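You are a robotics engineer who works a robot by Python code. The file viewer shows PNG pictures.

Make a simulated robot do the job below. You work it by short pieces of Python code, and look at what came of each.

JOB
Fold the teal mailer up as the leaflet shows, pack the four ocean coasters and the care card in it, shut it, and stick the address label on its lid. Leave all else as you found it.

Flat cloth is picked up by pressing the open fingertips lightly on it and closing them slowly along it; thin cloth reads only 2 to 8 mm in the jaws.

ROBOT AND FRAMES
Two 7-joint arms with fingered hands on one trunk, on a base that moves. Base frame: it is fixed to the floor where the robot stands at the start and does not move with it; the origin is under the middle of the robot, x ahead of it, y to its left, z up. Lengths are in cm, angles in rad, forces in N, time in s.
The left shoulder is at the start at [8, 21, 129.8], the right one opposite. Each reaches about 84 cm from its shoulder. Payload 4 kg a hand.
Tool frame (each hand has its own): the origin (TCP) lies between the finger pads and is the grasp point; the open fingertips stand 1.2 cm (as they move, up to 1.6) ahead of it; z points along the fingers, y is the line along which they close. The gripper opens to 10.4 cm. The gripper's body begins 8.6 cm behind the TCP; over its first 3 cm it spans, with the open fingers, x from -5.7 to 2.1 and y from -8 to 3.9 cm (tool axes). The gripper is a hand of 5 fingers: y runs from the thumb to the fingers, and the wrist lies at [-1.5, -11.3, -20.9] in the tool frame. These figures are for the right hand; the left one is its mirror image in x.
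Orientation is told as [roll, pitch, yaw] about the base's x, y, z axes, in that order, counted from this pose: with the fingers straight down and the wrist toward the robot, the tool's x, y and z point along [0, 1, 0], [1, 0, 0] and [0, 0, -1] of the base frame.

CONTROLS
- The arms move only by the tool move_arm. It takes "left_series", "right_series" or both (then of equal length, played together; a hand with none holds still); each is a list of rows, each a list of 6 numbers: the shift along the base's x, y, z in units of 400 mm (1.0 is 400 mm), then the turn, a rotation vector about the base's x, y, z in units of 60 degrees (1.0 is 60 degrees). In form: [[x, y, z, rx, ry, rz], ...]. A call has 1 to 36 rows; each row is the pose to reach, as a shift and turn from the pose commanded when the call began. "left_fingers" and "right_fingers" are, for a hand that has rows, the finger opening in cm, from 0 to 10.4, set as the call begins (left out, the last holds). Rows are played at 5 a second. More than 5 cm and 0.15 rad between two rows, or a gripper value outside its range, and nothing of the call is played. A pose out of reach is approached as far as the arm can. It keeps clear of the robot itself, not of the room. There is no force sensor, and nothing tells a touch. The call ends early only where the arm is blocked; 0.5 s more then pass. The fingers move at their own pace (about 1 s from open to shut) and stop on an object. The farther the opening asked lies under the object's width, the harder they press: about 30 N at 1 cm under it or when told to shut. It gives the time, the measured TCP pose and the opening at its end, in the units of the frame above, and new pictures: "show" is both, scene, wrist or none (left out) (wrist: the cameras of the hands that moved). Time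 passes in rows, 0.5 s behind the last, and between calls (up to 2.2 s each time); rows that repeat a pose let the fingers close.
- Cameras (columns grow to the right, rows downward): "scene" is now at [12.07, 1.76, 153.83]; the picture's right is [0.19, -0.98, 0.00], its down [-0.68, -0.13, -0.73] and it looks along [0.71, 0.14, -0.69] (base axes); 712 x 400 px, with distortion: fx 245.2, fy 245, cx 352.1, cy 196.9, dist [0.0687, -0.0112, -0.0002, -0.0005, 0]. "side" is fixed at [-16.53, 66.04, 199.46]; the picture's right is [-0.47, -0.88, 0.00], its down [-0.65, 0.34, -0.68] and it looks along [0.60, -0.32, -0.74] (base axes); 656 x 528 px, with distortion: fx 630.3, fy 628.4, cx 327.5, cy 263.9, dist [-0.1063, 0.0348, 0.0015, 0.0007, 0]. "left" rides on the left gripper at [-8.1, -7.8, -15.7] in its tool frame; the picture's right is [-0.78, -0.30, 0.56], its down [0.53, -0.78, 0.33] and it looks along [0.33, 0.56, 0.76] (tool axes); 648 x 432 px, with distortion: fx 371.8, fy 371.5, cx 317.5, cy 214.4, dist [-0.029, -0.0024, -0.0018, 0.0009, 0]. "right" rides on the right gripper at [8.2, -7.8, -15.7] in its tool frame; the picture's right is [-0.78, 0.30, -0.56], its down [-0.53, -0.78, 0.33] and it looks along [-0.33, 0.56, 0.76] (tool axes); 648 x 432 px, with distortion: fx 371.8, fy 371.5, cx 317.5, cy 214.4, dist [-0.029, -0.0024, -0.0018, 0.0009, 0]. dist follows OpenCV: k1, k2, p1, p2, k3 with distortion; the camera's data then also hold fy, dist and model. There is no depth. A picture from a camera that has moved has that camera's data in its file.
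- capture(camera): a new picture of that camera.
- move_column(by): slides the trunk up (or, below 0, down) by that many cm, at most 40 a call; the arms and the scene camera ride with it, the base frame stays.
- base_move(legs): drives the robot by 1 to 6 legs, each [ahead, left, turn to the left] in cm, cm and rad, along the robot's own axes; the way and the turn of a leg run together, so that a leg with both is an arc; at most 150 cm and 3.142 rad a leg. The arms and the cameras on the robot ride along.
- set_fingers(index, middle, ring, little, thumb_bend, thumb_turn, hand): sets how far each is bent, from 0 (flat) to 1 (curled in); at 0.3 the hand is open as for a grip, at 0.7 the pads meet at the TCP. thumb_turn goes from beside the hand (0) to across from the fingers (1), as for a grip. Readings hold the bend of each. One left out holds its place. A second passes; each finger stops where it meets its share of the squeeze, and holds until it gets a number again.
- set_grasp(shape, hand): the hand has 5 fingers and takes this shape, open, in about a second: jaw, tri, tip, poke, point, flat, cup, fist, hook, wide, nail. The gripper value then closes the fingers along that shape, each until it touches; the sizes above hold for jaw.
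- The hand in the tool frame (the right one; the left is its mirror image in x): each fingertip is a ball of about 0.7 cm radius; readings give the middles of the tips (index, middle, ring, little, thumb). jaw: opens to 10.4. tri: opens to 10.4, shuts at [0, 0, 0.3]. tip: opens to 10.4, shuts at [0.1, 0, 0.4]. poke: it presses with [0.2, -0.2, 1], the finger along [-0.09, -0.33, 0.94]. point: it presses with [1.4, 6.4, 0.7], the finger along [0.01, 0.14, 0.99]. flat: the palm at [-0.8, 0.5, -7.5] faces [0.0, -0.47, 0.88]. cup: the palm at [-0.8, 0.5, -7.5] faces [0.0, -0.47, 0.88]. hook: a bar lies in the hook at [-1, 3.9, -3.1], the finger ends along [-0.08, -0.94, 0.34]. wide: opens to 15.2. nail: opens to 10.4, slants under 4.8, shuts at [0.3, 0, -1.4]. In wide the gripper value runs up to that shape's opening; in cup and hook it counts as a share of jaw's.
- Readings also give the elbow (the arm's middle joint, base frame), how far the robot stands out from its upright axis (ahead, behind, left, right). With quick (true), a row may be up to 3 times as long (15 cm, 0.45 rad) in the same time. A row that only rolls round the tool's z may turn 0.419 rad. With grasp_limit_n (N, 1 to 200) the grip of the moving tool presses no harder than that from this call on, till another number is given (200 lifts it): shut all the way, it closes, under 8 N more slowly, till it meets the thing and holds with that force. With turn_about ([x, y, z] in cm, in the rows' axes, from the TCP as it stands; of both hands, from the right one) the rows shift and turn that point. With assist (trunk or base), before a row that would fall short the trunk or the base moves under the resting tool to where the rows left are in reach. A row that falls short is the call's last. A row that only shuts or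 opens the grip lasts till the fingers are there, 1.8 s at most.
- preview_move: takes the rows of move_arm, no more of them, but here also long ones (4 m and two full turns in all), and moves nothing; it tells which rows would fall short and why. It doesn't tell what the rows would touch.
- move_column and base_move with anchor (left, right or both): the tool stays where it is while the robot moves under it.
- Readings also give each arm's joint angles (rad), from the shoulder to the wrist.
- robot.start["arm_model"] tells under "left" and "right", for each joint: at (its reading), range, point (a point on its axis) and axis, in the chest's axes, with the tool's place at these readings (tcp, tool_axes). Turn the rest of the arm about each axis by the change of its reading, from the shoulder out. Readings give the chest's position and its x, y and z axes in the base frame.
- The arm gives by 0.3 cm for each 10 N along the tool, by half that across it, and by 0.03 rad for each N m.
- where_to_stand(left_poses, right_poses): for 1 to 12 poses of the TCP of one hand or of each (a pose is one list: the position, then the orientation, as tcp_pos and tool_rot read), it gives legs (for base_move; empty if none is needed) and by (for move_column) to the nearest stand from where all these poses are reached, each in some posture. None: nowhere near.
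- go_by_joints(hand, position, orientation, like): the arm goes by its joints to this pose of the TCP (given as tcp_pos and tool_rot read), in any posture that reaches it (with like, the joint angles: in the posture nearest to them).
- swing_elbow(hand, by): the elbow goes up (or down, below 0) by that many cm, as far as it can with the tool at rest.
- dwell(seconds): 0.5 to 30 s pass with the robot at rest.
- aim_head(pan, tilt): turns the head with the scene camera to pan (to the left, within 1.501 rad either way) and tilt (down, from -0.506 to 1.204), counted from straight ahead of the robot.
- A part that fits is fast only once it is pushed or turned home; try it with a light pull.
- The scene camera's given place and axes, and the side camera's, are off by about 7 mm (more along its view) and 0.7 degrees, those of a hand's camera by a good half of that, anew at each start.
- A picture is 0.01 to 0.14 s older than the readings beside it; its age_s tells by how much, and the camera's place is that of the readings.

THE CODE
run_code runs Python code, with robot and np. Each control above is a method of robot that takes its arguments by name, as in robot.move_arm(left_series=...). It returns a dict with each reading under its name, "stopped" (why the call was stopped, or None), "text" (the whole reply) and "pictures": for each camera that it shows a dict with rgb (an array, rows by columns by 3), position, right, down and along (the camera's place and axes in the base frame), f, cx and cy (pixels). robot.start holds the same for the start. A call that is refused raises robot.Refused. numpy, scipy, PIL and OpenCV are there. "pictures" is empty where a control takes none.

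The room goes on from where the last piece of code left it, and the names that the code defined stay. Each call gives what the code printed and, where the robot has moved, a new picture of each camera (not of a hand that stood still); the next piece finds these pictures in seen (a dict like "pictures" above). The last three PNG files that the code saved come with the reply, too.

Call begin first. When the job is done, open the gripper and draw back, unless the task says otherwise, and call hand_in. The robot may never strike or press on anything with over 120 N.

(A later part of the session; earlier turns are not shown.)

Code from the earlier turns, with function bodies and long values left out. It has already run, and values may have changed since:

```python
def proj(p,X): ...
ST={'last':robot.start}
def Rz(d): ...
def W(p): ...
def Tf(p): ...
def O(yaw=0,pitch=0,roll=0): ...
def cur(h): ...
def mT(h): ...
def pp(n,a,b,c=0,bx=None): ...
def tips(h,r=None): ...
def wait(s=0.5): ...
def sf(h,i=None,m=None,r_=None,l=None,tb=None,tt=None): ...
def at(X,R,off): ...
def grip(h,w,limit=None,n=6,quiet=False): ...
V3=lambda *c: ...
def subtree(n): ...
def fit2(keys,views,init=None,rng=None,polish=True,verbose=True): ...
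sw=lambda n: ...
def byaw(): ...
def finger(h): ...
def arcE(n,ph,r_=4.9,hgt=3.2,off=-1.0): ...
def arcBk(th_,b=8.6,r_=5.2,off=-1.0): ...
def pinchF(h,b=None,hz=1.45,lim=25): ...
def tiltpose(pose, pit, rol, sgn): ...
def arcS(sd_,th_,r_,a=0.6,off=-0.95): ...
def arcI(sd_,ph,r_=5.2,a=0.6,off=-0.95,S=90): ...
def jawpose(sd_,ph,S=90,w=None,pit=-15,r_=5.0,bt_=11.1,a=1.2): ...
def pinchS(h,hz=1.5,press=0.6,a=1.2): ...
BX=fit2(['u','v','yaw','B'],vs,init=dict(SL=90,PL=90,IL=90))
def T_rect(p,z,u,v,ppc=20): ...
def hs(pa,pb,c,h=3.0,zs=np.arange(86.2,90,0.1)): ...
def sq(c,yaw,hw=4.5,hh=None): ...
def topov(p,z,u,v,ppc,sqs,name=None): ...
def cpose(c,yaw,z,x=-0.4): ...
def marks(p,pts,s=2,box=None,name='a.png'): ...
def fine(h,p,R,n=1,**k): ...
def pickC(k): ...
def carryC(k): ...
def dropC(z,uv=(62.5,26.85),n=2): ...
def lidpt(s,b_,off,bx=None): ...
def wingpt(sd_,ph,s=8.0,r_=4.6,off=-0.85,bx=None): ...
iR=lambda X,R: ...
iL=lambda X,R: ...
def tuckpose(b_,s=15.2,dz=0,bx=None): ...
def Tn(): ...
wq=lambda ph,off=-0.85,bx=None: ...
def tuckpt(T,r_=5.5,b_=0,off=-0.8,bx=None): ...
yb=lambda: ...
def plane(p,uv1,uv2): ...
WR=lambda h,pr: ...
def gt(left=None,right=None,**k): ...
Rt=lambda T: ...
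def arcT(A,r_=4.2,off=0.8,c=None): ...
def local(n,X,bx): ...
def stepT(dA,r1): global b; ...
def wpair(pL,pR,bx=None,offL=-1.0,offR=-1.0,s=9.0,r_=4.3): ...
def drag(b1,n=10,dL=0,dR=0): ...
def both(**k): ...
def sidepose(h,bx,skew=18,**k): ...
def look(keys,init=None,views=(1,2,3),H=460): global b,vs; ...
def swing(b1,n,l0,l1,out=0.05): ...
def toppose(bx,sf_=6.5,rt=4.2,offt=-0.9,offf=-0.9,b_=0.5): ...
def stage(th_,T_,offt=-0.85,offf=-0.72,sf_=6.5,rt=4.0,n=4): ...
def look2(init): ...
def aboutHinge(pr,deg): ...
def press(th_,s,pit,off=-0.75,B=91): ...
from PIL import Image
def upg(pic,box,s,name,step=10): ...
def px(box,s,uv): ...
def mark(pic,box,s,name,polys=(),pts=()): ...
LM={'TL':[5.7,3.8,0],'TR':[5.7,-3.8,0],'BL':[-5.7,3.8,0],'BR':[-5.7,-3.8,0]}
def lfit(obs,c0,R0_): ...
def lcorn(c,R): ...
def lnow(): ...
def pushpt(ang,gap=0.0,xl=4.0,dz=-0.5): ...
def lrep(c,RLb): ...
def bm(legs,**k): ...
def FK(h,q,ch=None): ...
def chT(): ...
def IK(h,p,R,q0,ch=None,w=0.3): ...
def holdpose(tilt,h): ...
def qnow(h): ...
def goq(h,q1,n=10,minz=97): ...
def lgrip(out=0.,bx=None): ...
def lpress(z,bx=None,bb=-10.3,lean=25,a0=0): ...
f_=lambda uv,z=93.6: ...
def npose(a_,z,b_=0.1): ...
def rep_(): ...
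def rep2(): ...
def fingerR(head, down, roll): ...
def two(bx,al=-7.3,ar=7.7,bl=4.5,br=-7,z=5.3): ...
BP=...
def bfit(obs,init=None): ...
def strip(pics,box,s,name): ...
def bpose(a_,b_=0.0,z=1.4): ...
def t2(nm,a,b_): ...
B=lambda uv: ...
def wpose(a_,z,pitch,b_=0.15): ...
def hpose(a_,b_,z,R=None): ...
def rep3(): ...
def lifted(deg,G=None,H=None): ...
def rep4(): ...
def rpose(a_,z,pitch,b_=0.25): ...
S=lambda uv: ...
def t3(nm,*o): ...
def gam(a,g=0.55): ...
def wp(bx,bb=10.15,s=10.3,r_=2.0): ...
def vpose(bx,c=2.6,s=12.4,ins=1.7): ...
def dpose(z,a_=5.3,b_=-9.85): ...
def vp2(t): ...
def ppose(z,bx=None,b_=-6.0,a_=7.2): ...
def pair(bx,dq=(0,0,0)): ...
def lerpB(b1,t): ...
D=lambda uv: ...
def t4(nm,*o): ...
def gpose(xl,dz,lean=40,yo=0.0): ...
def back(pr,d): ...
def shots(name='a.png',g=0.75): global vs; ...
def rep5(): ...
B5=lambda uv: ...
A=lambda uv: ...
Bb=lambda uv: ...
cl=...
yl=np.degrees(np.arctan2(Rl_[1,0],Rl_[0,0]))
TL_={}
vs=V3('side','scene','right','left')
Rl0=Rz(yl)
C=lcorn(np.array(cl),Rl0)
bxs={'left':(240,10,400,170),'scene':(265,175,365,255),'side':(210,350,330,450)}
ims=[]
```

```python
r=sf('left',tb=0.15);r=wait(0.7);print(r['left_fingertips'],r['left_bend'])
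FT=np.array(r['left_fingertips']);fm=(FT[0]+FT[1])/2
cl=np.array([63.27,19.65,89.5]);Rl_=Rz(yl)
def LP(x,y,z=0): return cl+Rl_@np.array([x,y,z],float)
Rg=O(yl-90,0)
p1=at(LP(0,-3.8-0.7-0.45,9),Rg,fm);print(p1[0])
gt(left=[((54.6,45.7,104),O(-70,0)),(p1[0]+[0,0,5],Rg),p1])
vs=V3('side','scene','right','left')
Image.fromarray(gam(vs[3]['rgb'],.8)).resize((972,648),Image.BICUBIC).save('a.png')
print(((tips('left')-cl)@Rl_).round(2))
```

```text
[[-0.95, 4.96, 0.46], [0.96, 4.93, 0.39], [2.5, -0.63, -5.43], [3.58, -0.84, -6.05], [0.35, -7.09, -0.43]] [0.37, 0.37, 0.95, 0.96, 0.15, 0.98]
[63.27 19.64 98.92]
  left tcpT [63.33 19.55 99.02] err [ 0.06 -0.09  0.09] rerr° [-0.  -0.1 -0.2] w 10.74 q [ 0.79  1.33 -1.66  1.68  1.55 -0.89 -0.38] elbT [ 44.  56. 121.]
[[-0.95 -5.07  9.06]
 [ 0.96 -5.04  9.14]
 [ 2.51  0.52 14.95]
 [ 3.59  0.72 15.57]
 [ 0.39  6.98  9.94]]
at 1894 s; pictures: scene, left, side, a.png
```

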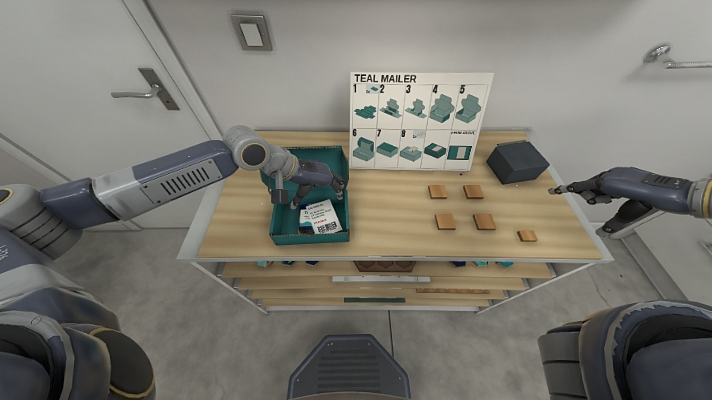

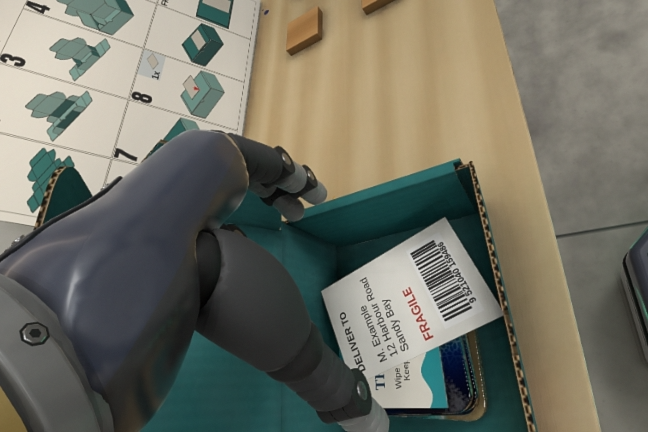

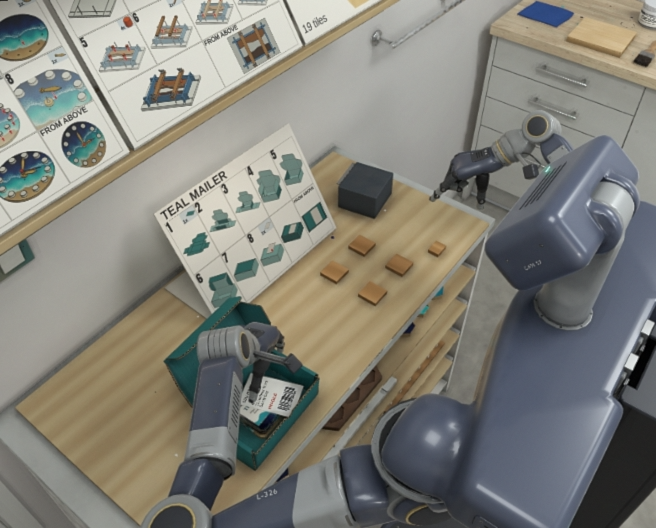

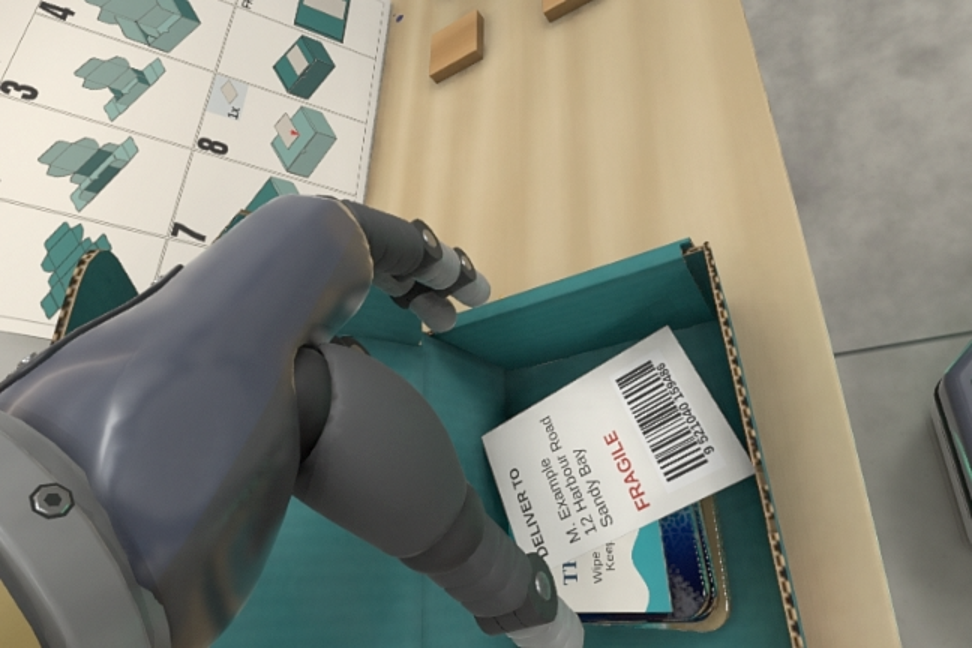

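```python
r=sf('left',tb=0.03);r=wait(0.7);print(r['left_fingertips'])
vs=V3('side','scene','right','left')
BX.update(u=63.2,v=22.82)
def boxin(z): return [pp('base',a,b_,z-86.35) for a,b_ in((-7,-9.3),(-7,9.3),(7,9.3),(7,-9.3))]
def ltop(name='a.png',z=89.5,views=(3,1),ppc=36,extra=()):
    ims=[np.array(topov(vs[i],z,(72,54),(30,11),ppc,[lcorn(cl,Rl_),boxin(z)]+list(extra))) for i in views]
    Image.fromarray(np.hstack(ims)).save(name)
ltop()
```

```text
[[-0.95, 4.96, 0.46], [0.96, 4.93, 0.39], [2.5, -0.63, -5.43], [3.58, -0.84, -6.05], [0.26, -7.72, -0.7]]
at 1896 s; pictures: scene, left, side, a.png
```

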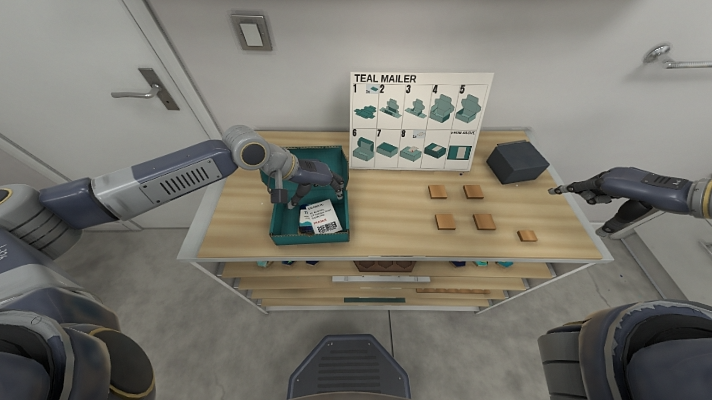

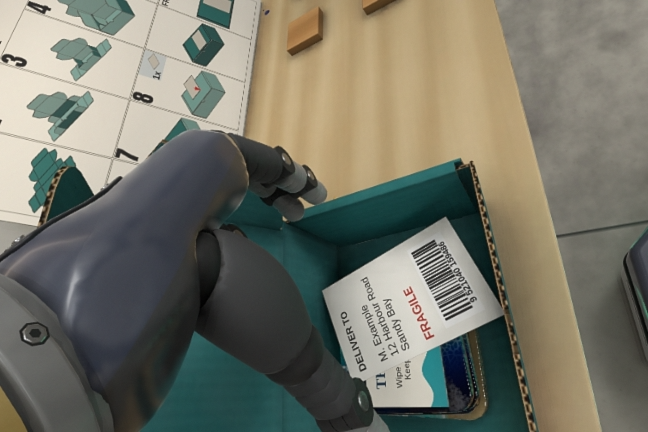

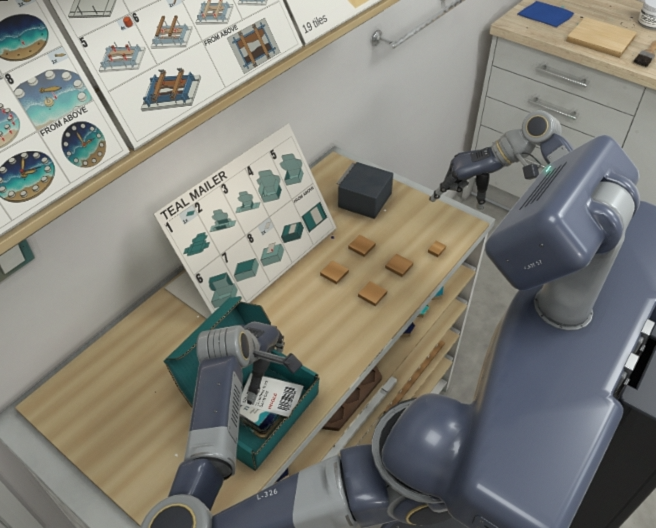

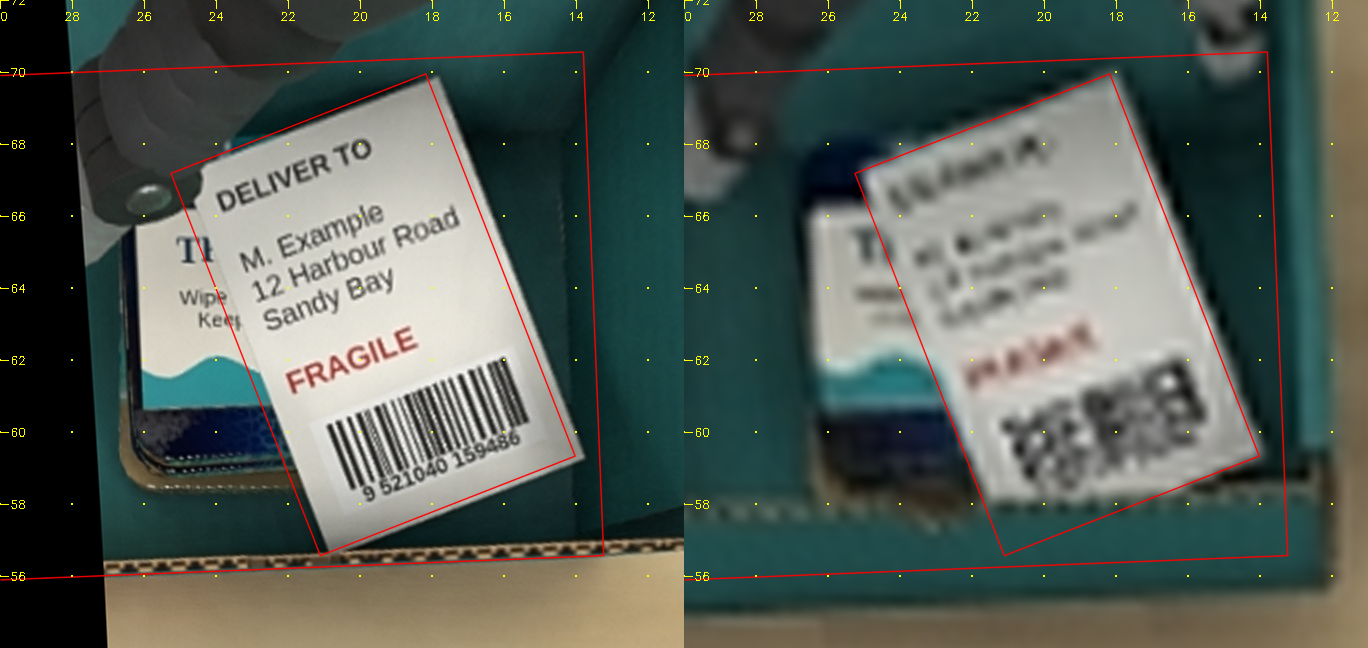

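```python
cl=np.array([63.2,19.35,89.5]);yl=21.0;Rl_=Rz(yl)
Rg=O(yl-90,-1)
def repL():
    T=tips('left');print('w',ST['last']['left_gripper_width'],'idx',((T[0]-cl)@Rl_).round(2),'mid',((T[1]-cl)@Rl_).round(2),'th',((T[4]-cl)@Rl_).round(2),'err',(mT('left')[0]-cur('left')[0]).round(2))
def shotsL(name='a.png',g=0.8,X=None):
    global vs
    vs=V3('side','scene','right','left');X=W(mT('left')[0]+[0,0,-0.5] if X is None else X);ims=[]
    for p,hw in((vs[3],150),(vs[1],40),(vs[0],55)):
        c=np.array(proj(p,[X])[0]).round().astype(int)
        c=np.clip(c,hw,np.array(p['rgb'].shape[1::-1])-hw)
        ims.append(np.array(Image.fromarray(gam(p['rgb'],g)).crop((c[0]-hw,c[1]-hw,c[0]+hw,c[1]+hw)).resize((650,650),Image.BICUBIC)))
    Image.fromarray(np.hstack(ims)).save(name)
fine('left',*at(LP(0.4,-4.85,3),Rg,fm));repL()
gt(left=[at(LP(0.4,-4.85,1.0),Rg,fm)],step=1.0,quiet=True);repL()
shotsL()
```

```text
fine left [63.5  19.57 92.91] want [63.53 19.59 92.84]
w 11.34 idx [-0.57 -4.87  3.02] mid [ 1.34 -4.84  3.09] th [0.59 7.83 4.  ] err [-0.03 -0.02  0.07]
w 11.34 idx [-0.4  -4.93  1.04] mid [ 1.51 -4.89  1.11] th [0.77 7.77 2.02] err [ 0.15 -0.01  0.09]
at 1898 s; pictures: scene, left, side, a.png
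```

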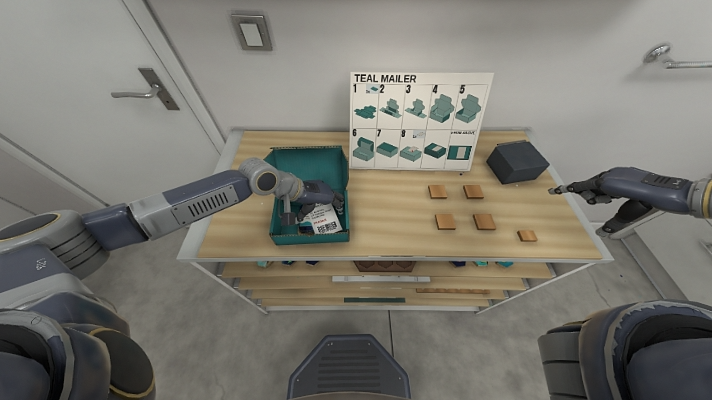

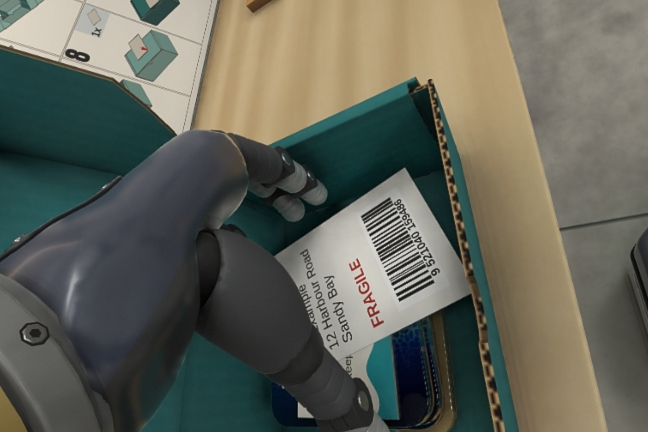

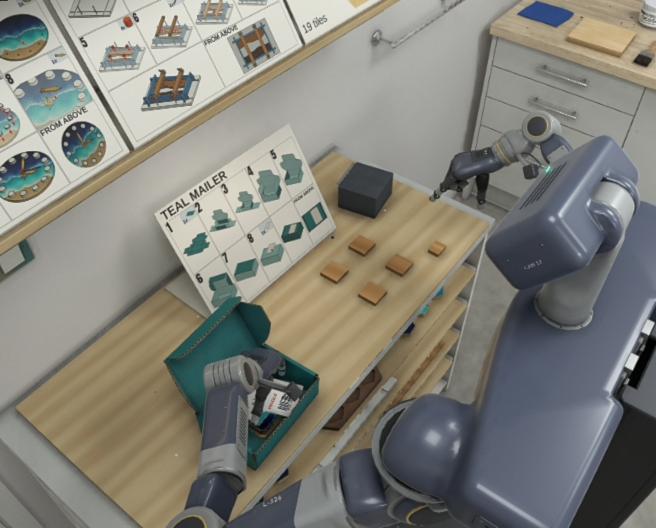

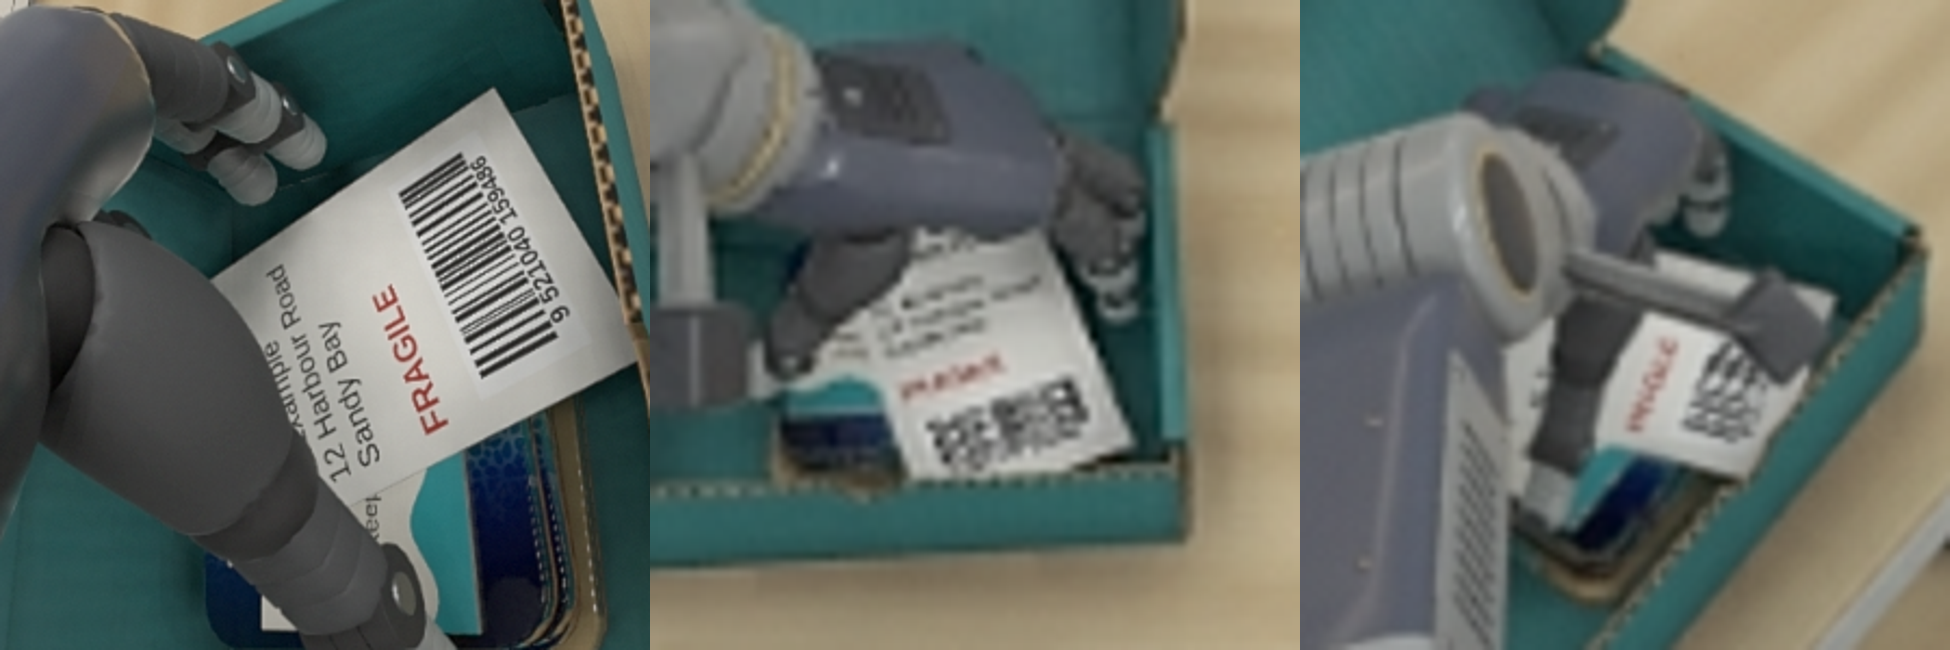

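```python
gt(left=[at(LP(0.15,-4.8,-0.1),Rg,fm)],step=0.5,quiet=True);repL()
c1=np.array([63.25,20.65,89.5]);y1=25.0
wps=[at(LP(0.0,-4.5,-0.1),Rg,fm)]
for t in np.linspace(0,1,7)[1:]:
    c_=cl+(c1-cl)*t;y_=yl+(y1-yl)*t
    wps.append(at(c_+Rz(y_)@np.array([0,-4.5,-0.1]),O(y_-90,-1),fm))
gt(left=wps,step=0.3,quiet=True)
cl=c1;yl=y1;Rl_=Rz(yl);Rg=O(yl-90,-1);repL()
gt(left=[at(LP(0,-4.85,-0.1),Rg,fm),at(LP(0,-4.85,2.5),Rg,fm)],step=0.6,quiet=True)
shotsL('b.png');ltop()
```

```text
w 11.34 idx [-0.78 -4.64 -0.09] mid [ 1.13 -4.6  -0.02] th [0.39 8.06 0.89] err [-0.06  0.17  0.06]
w 11.34 idx [-0.92 -4.6  -0.05] mid [ 0.99 -4.58  0.01] th [0.35 8.09 0.91] err [ 0.09 -0.05  0.09]
at 1902 s; pictures: scene, left, side, b.png, a.png
```

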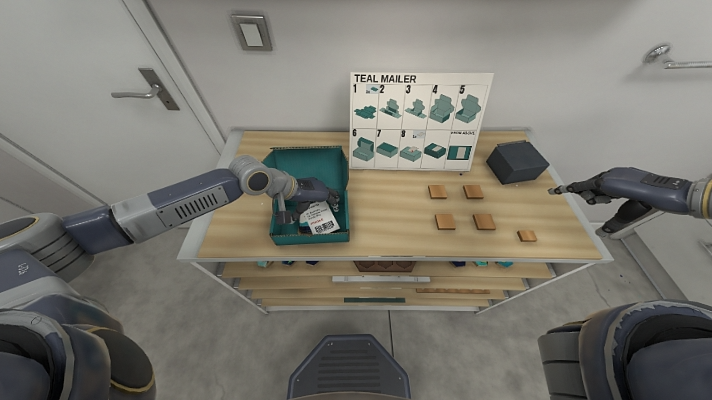

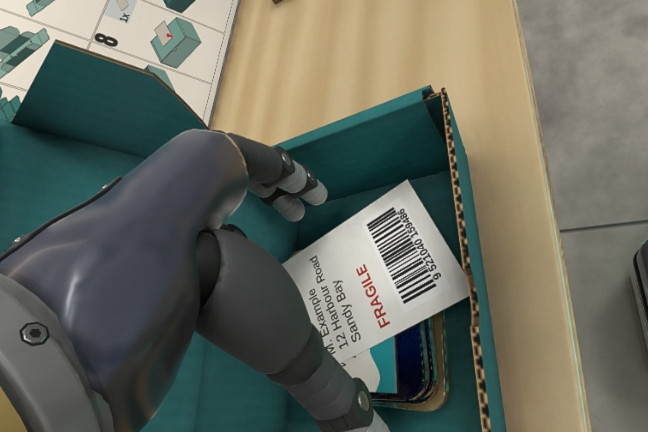

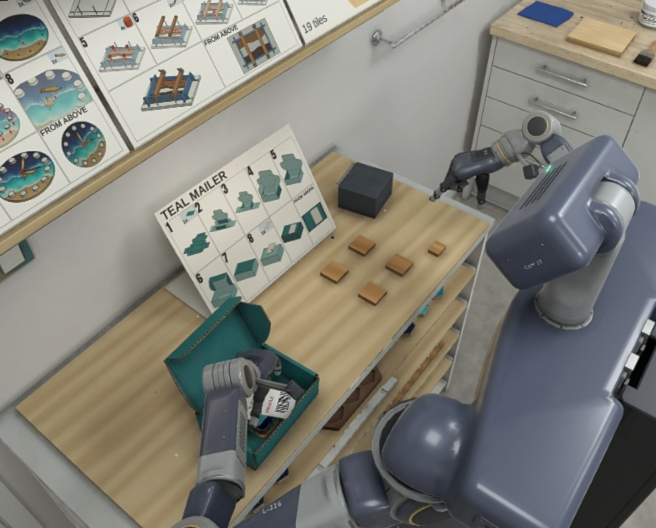

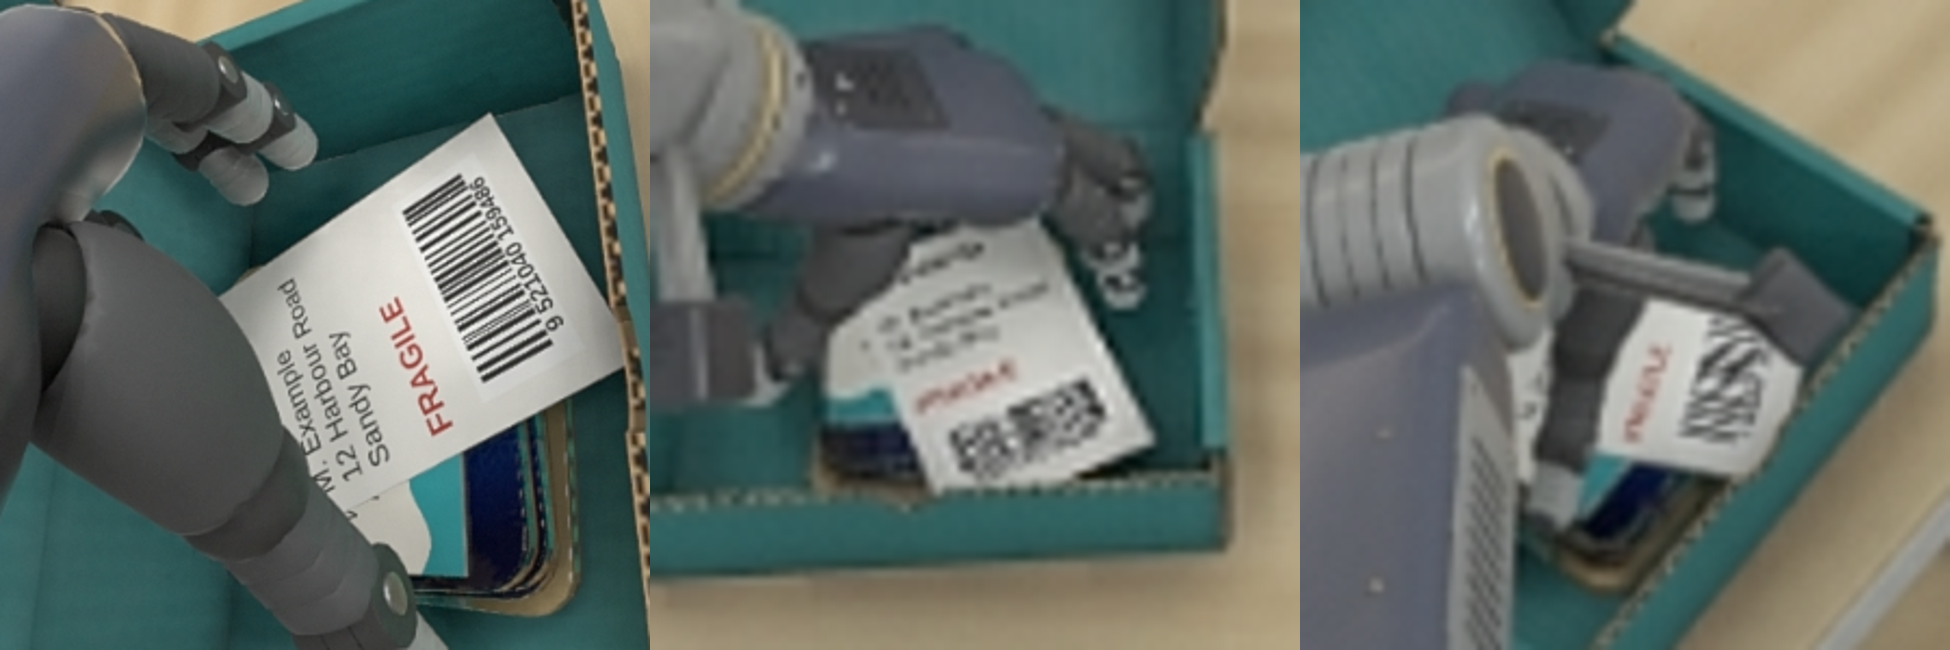

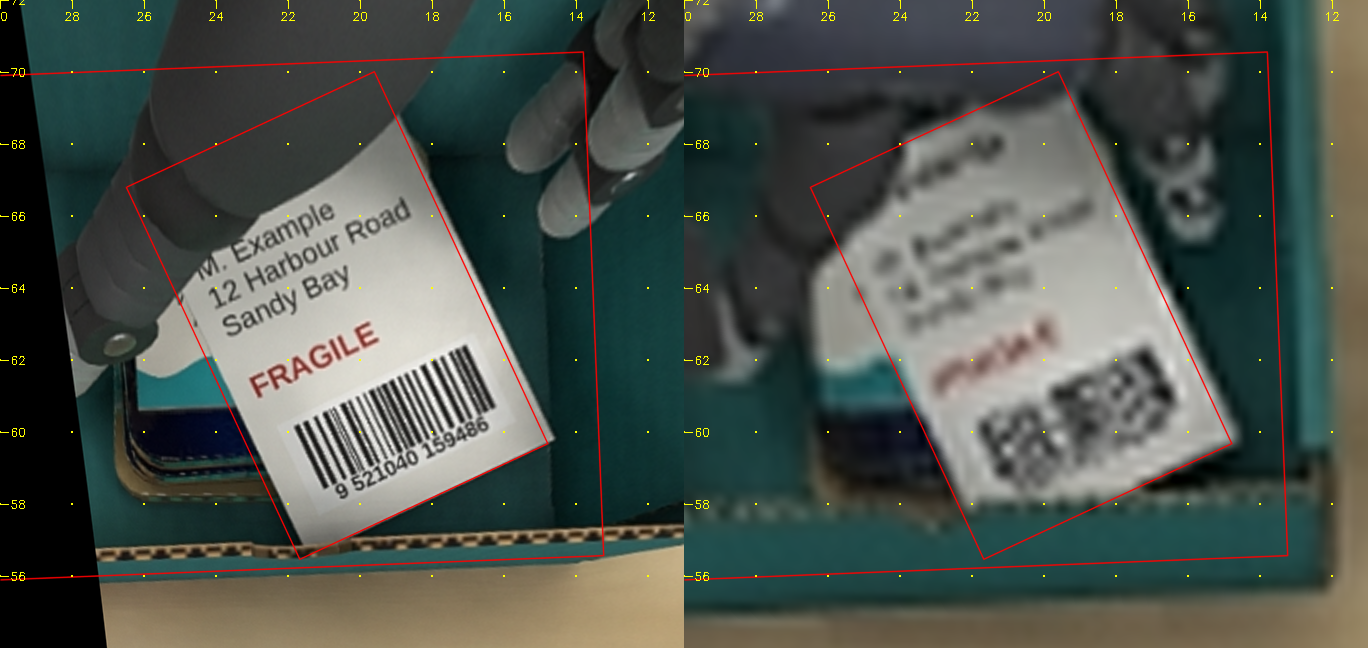

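```python
cl=np.array([63.27,20.47,89.5]);yl=25.4;Rl_=Rz(yl)
r=grip('left',8.3,n=6,quiet=True);r=ST['last'];FT=np.array(r['left_fingertips']);print(FT,r['left_bend'])
gm=((FT[0]+FT[1])/2+FT[4])/2;print(gm)
Rg=O(yl-90,-1.5)
fine('left',*at(LP(-3.55,0.05,2.5),Rg,gm));repL()
fine('left',*at(LP(-3.55,0.05,0.9),Rg,gm),step=0.8);repL()
shotsL('b.png');ltop(extra=[[t+0.7*np.array([np.cos(a),np.sin(a),0]) for a in np.linspace(0,6.28,20)] for t in tips('left')[[0,1,4]]])
```

```text
[[-0.88  4.92  0.37]
 [ 0.92  4.79  0.41]
 [ 2.5  -0.63 -5.43]
 [ 3.74 -0.75 -6.23]
 [ 0.02 -5.04  0.28]] [0.38, 0.38, 0.95, 0.96, 0.39, 0.99]
[ 0.02 -0.09  0.34]
fine left [60.04 19.   92.33] want [60.06 18.91 92.34]
w 8.24 idx [-4.43 -4.87  2.59] mid [-2.63 -4.74  2.55] th [-3.52  5.09  2.41] err [-0.07  0.24  0.32]
fine left [60.01 19.05 90.87] want [60.06 18.91 90.74]
w 8.22 idx [-4.44 -4.81  1.13] mid [-2.64 -4.68  1.09] th [-3.53  5.15  0.95] err [-0.02  0.16  0.22]
at 1907 s; pictures: scene, left, side, b.png, a.png
```

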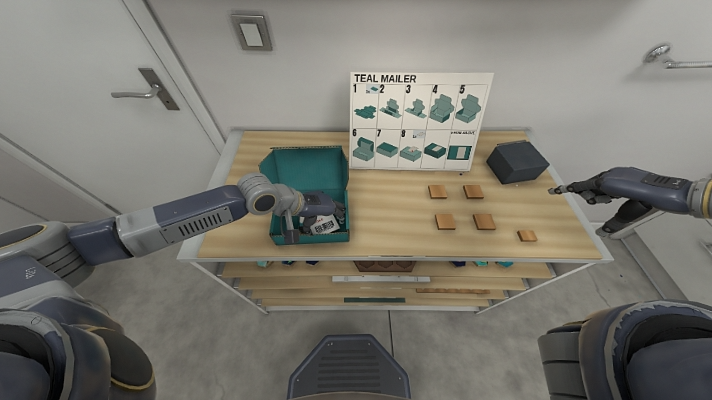

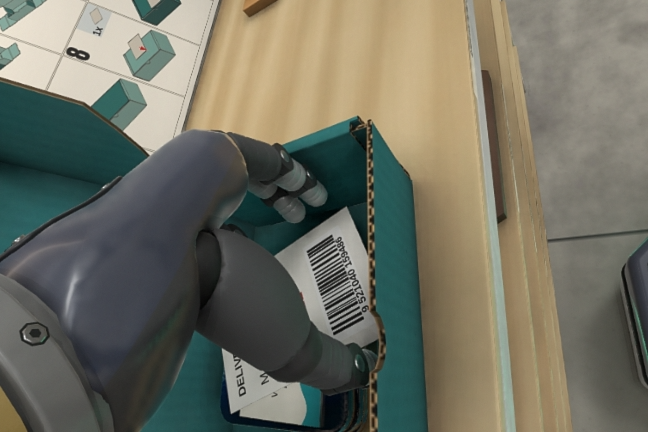

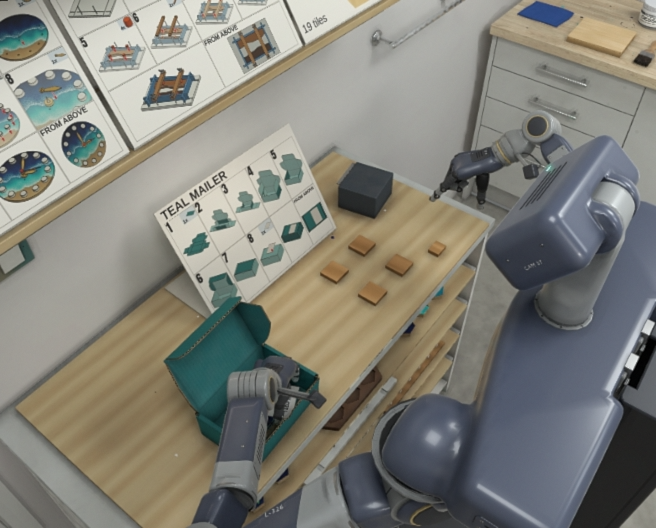

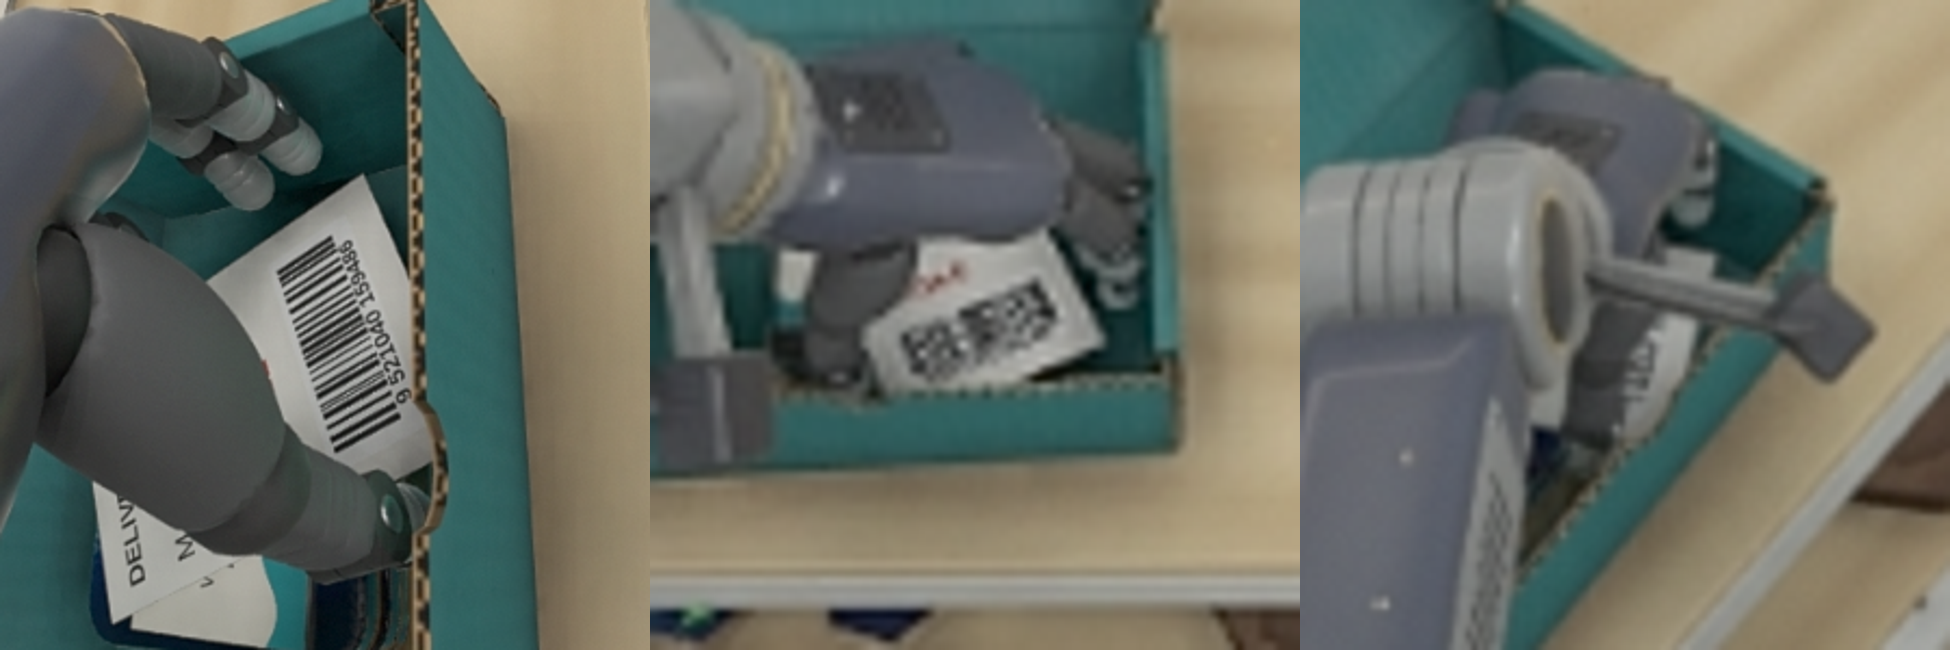

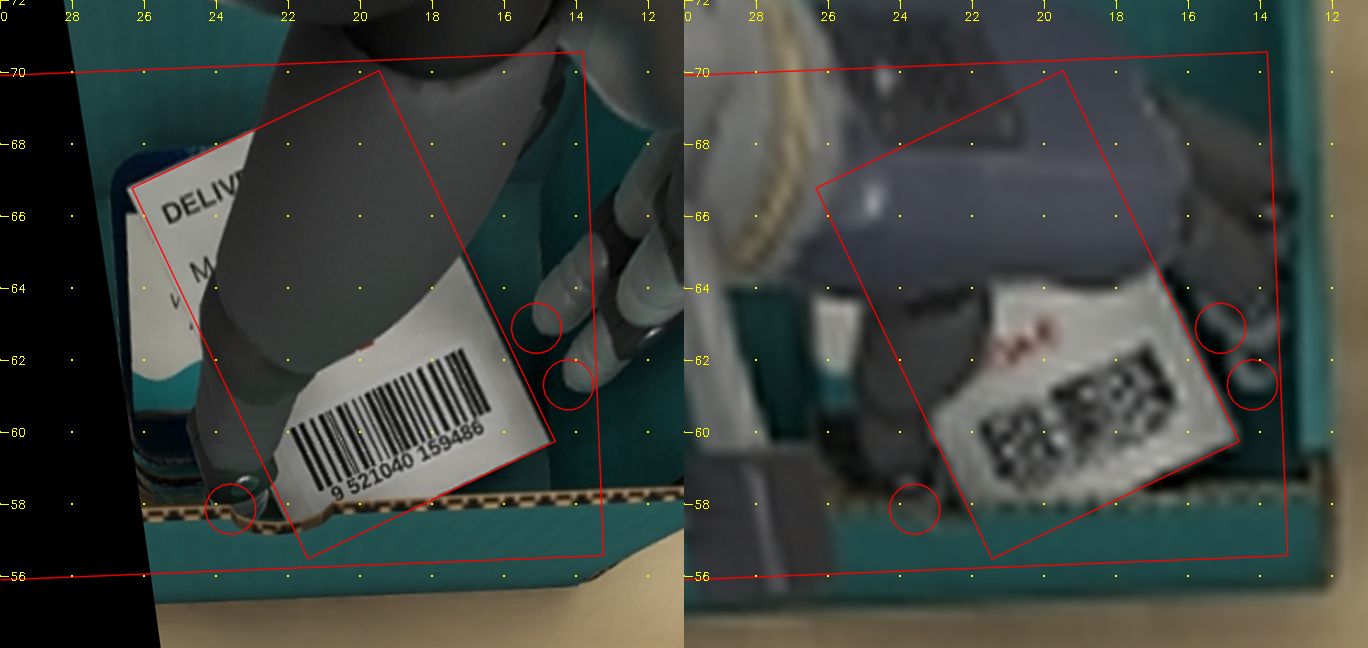

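```python
p,R=cur('left');T=(tips('left')-cl)@Rl_
dz=-0.25-T[[0,1,4],2].mean()
gt(left=[(p+[0,-0.08,dz],R)],step=0.4,quiet=True);repL()
shotsL('b.png')
```

```text
w 8.21 idx [-4.44 -4.9  -0.16] mid [-2.64 -4.77 -0.21] th [-3.53  5.06 -0.35] err [0.02 0.15 0.22]
at 1908 s; pictures: scene, left, side, b.png
```

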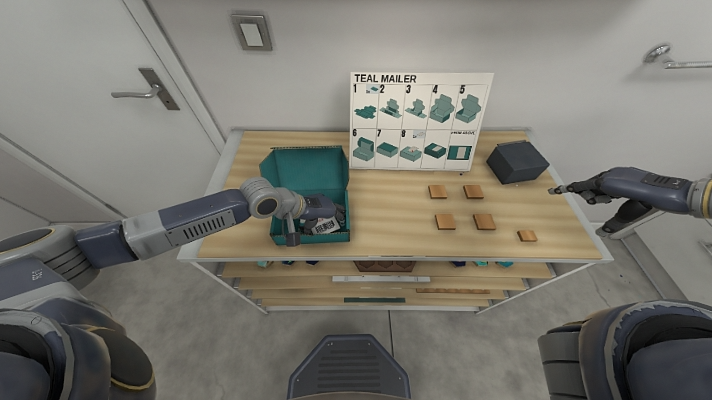

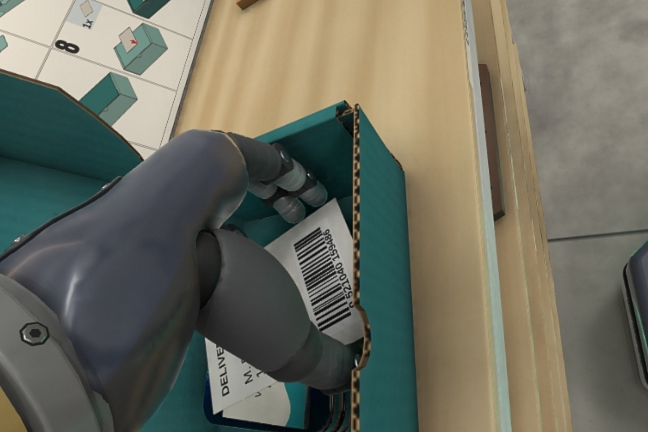

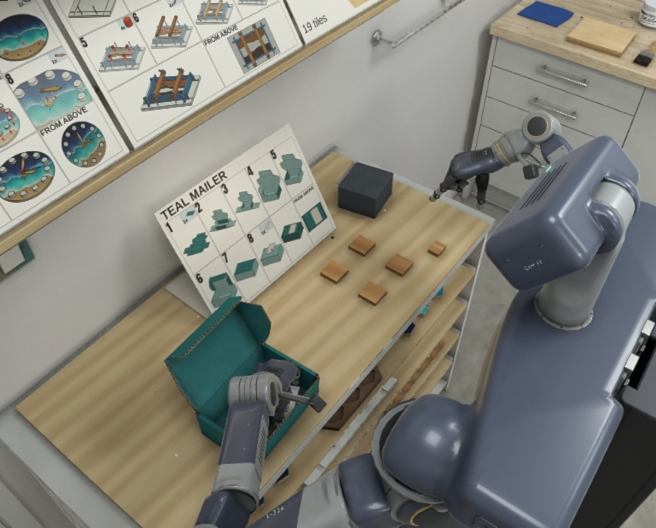

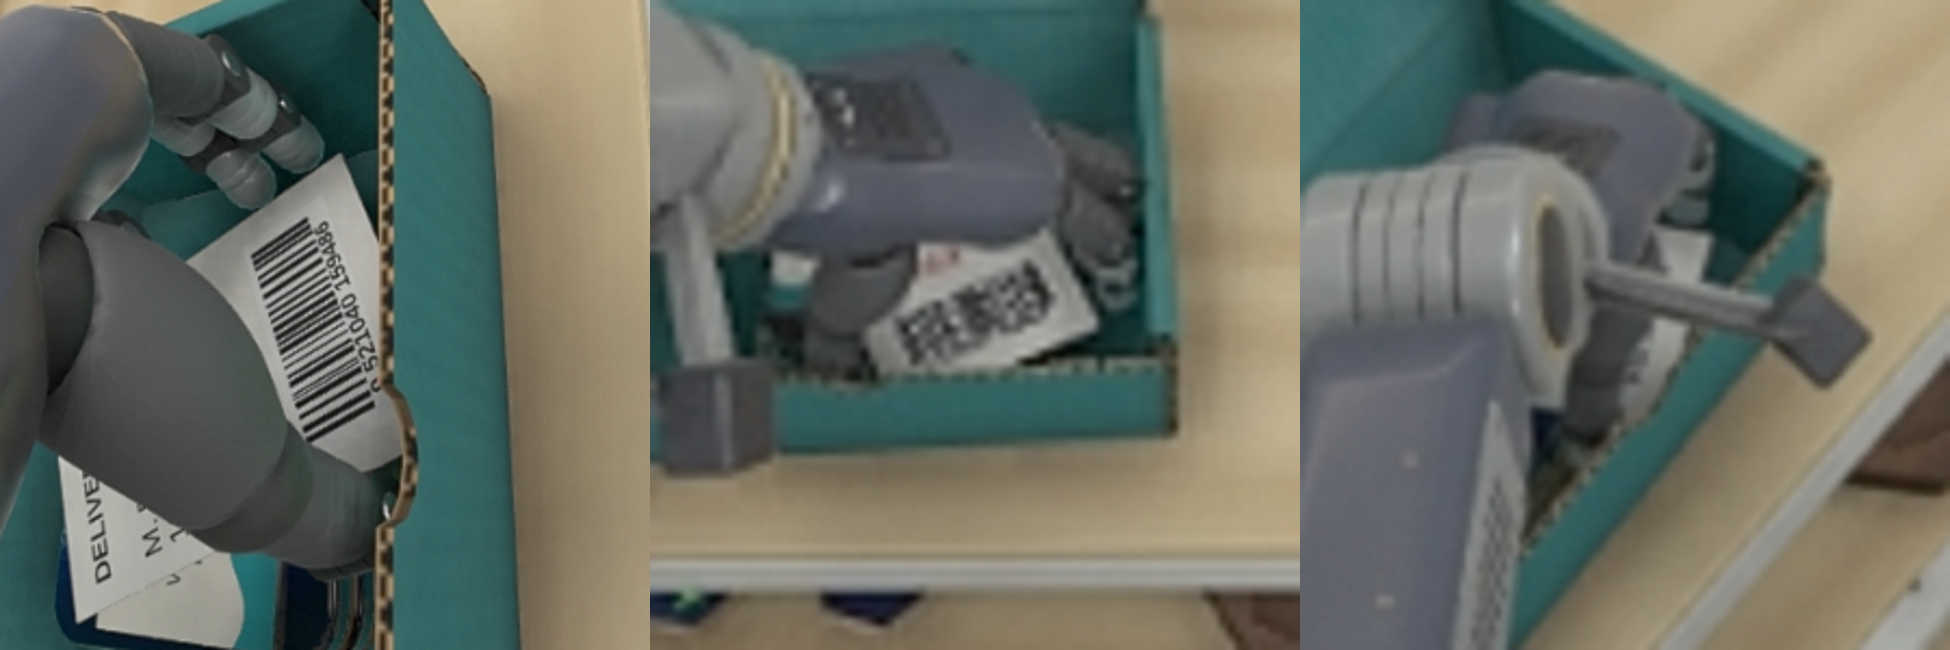

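```python
bb=np.array((180,160,400,432))
mark(vs[3],bb,4,'a.png',polys=[lcorn(cl,Rl_)],pts=tips('left')[[0,1,4]])
```

```text
at 1908 s; pictures: a.png
```

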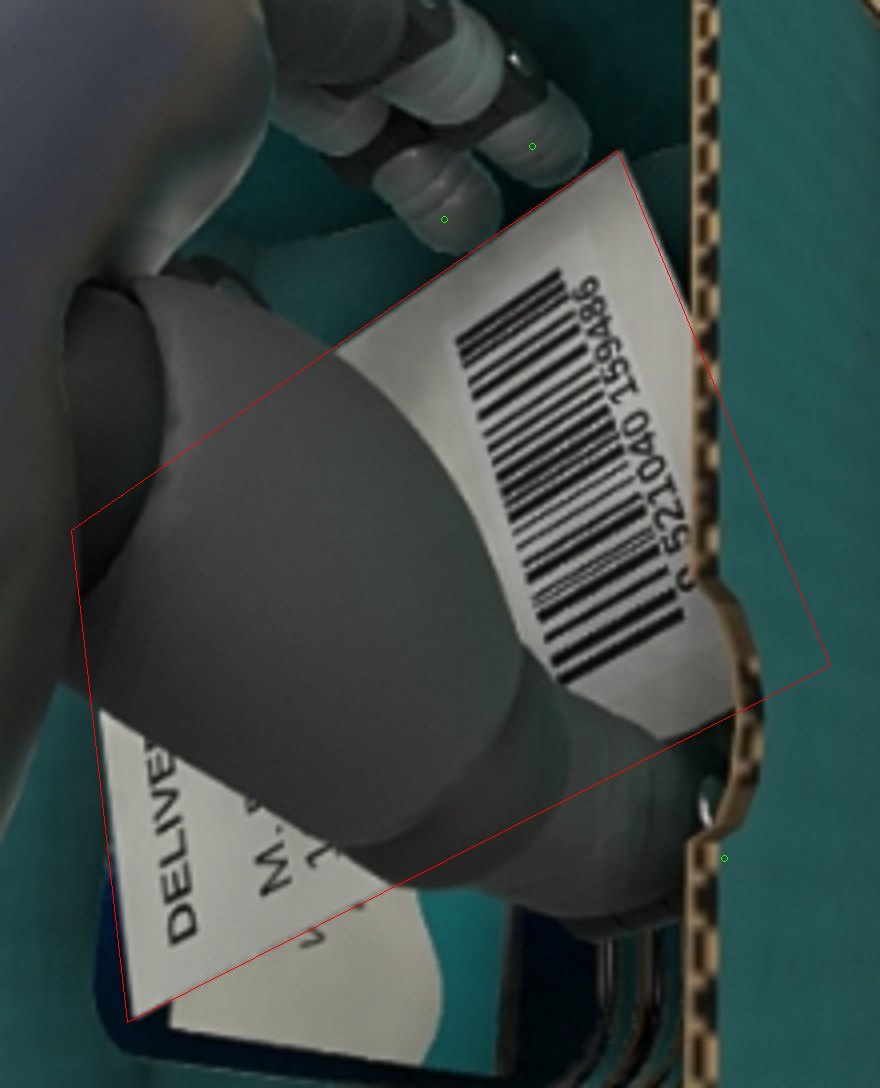

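```python
r=grip('left',7.0,limit=4,n=10,quiet=True);repL();print(ST['last']['left_fingertips'])
shotsL('b.png');mark(vs[3],bb,4,'a.png',polys=[lcorn(cl,Rl_)],pts=tips('left')[[0,1,4]])
```

```text
w 6.49 idx [-4.62 -3.99 -0.31] mid [-2.82 -4.02 -0.34] th [-3.68  4.   -0.47] err [-0.08  0.01  0.12]
[[-0.9, 3.93, 0.38], [0.9, 3.95, 0.41], [2.46, -0.69, -5.59], [3.63, -0.81, -6.28], [0.02, -4.07, 0.33]]
at 1910 s; pictures: scene, left, side, b.png, a.png
```

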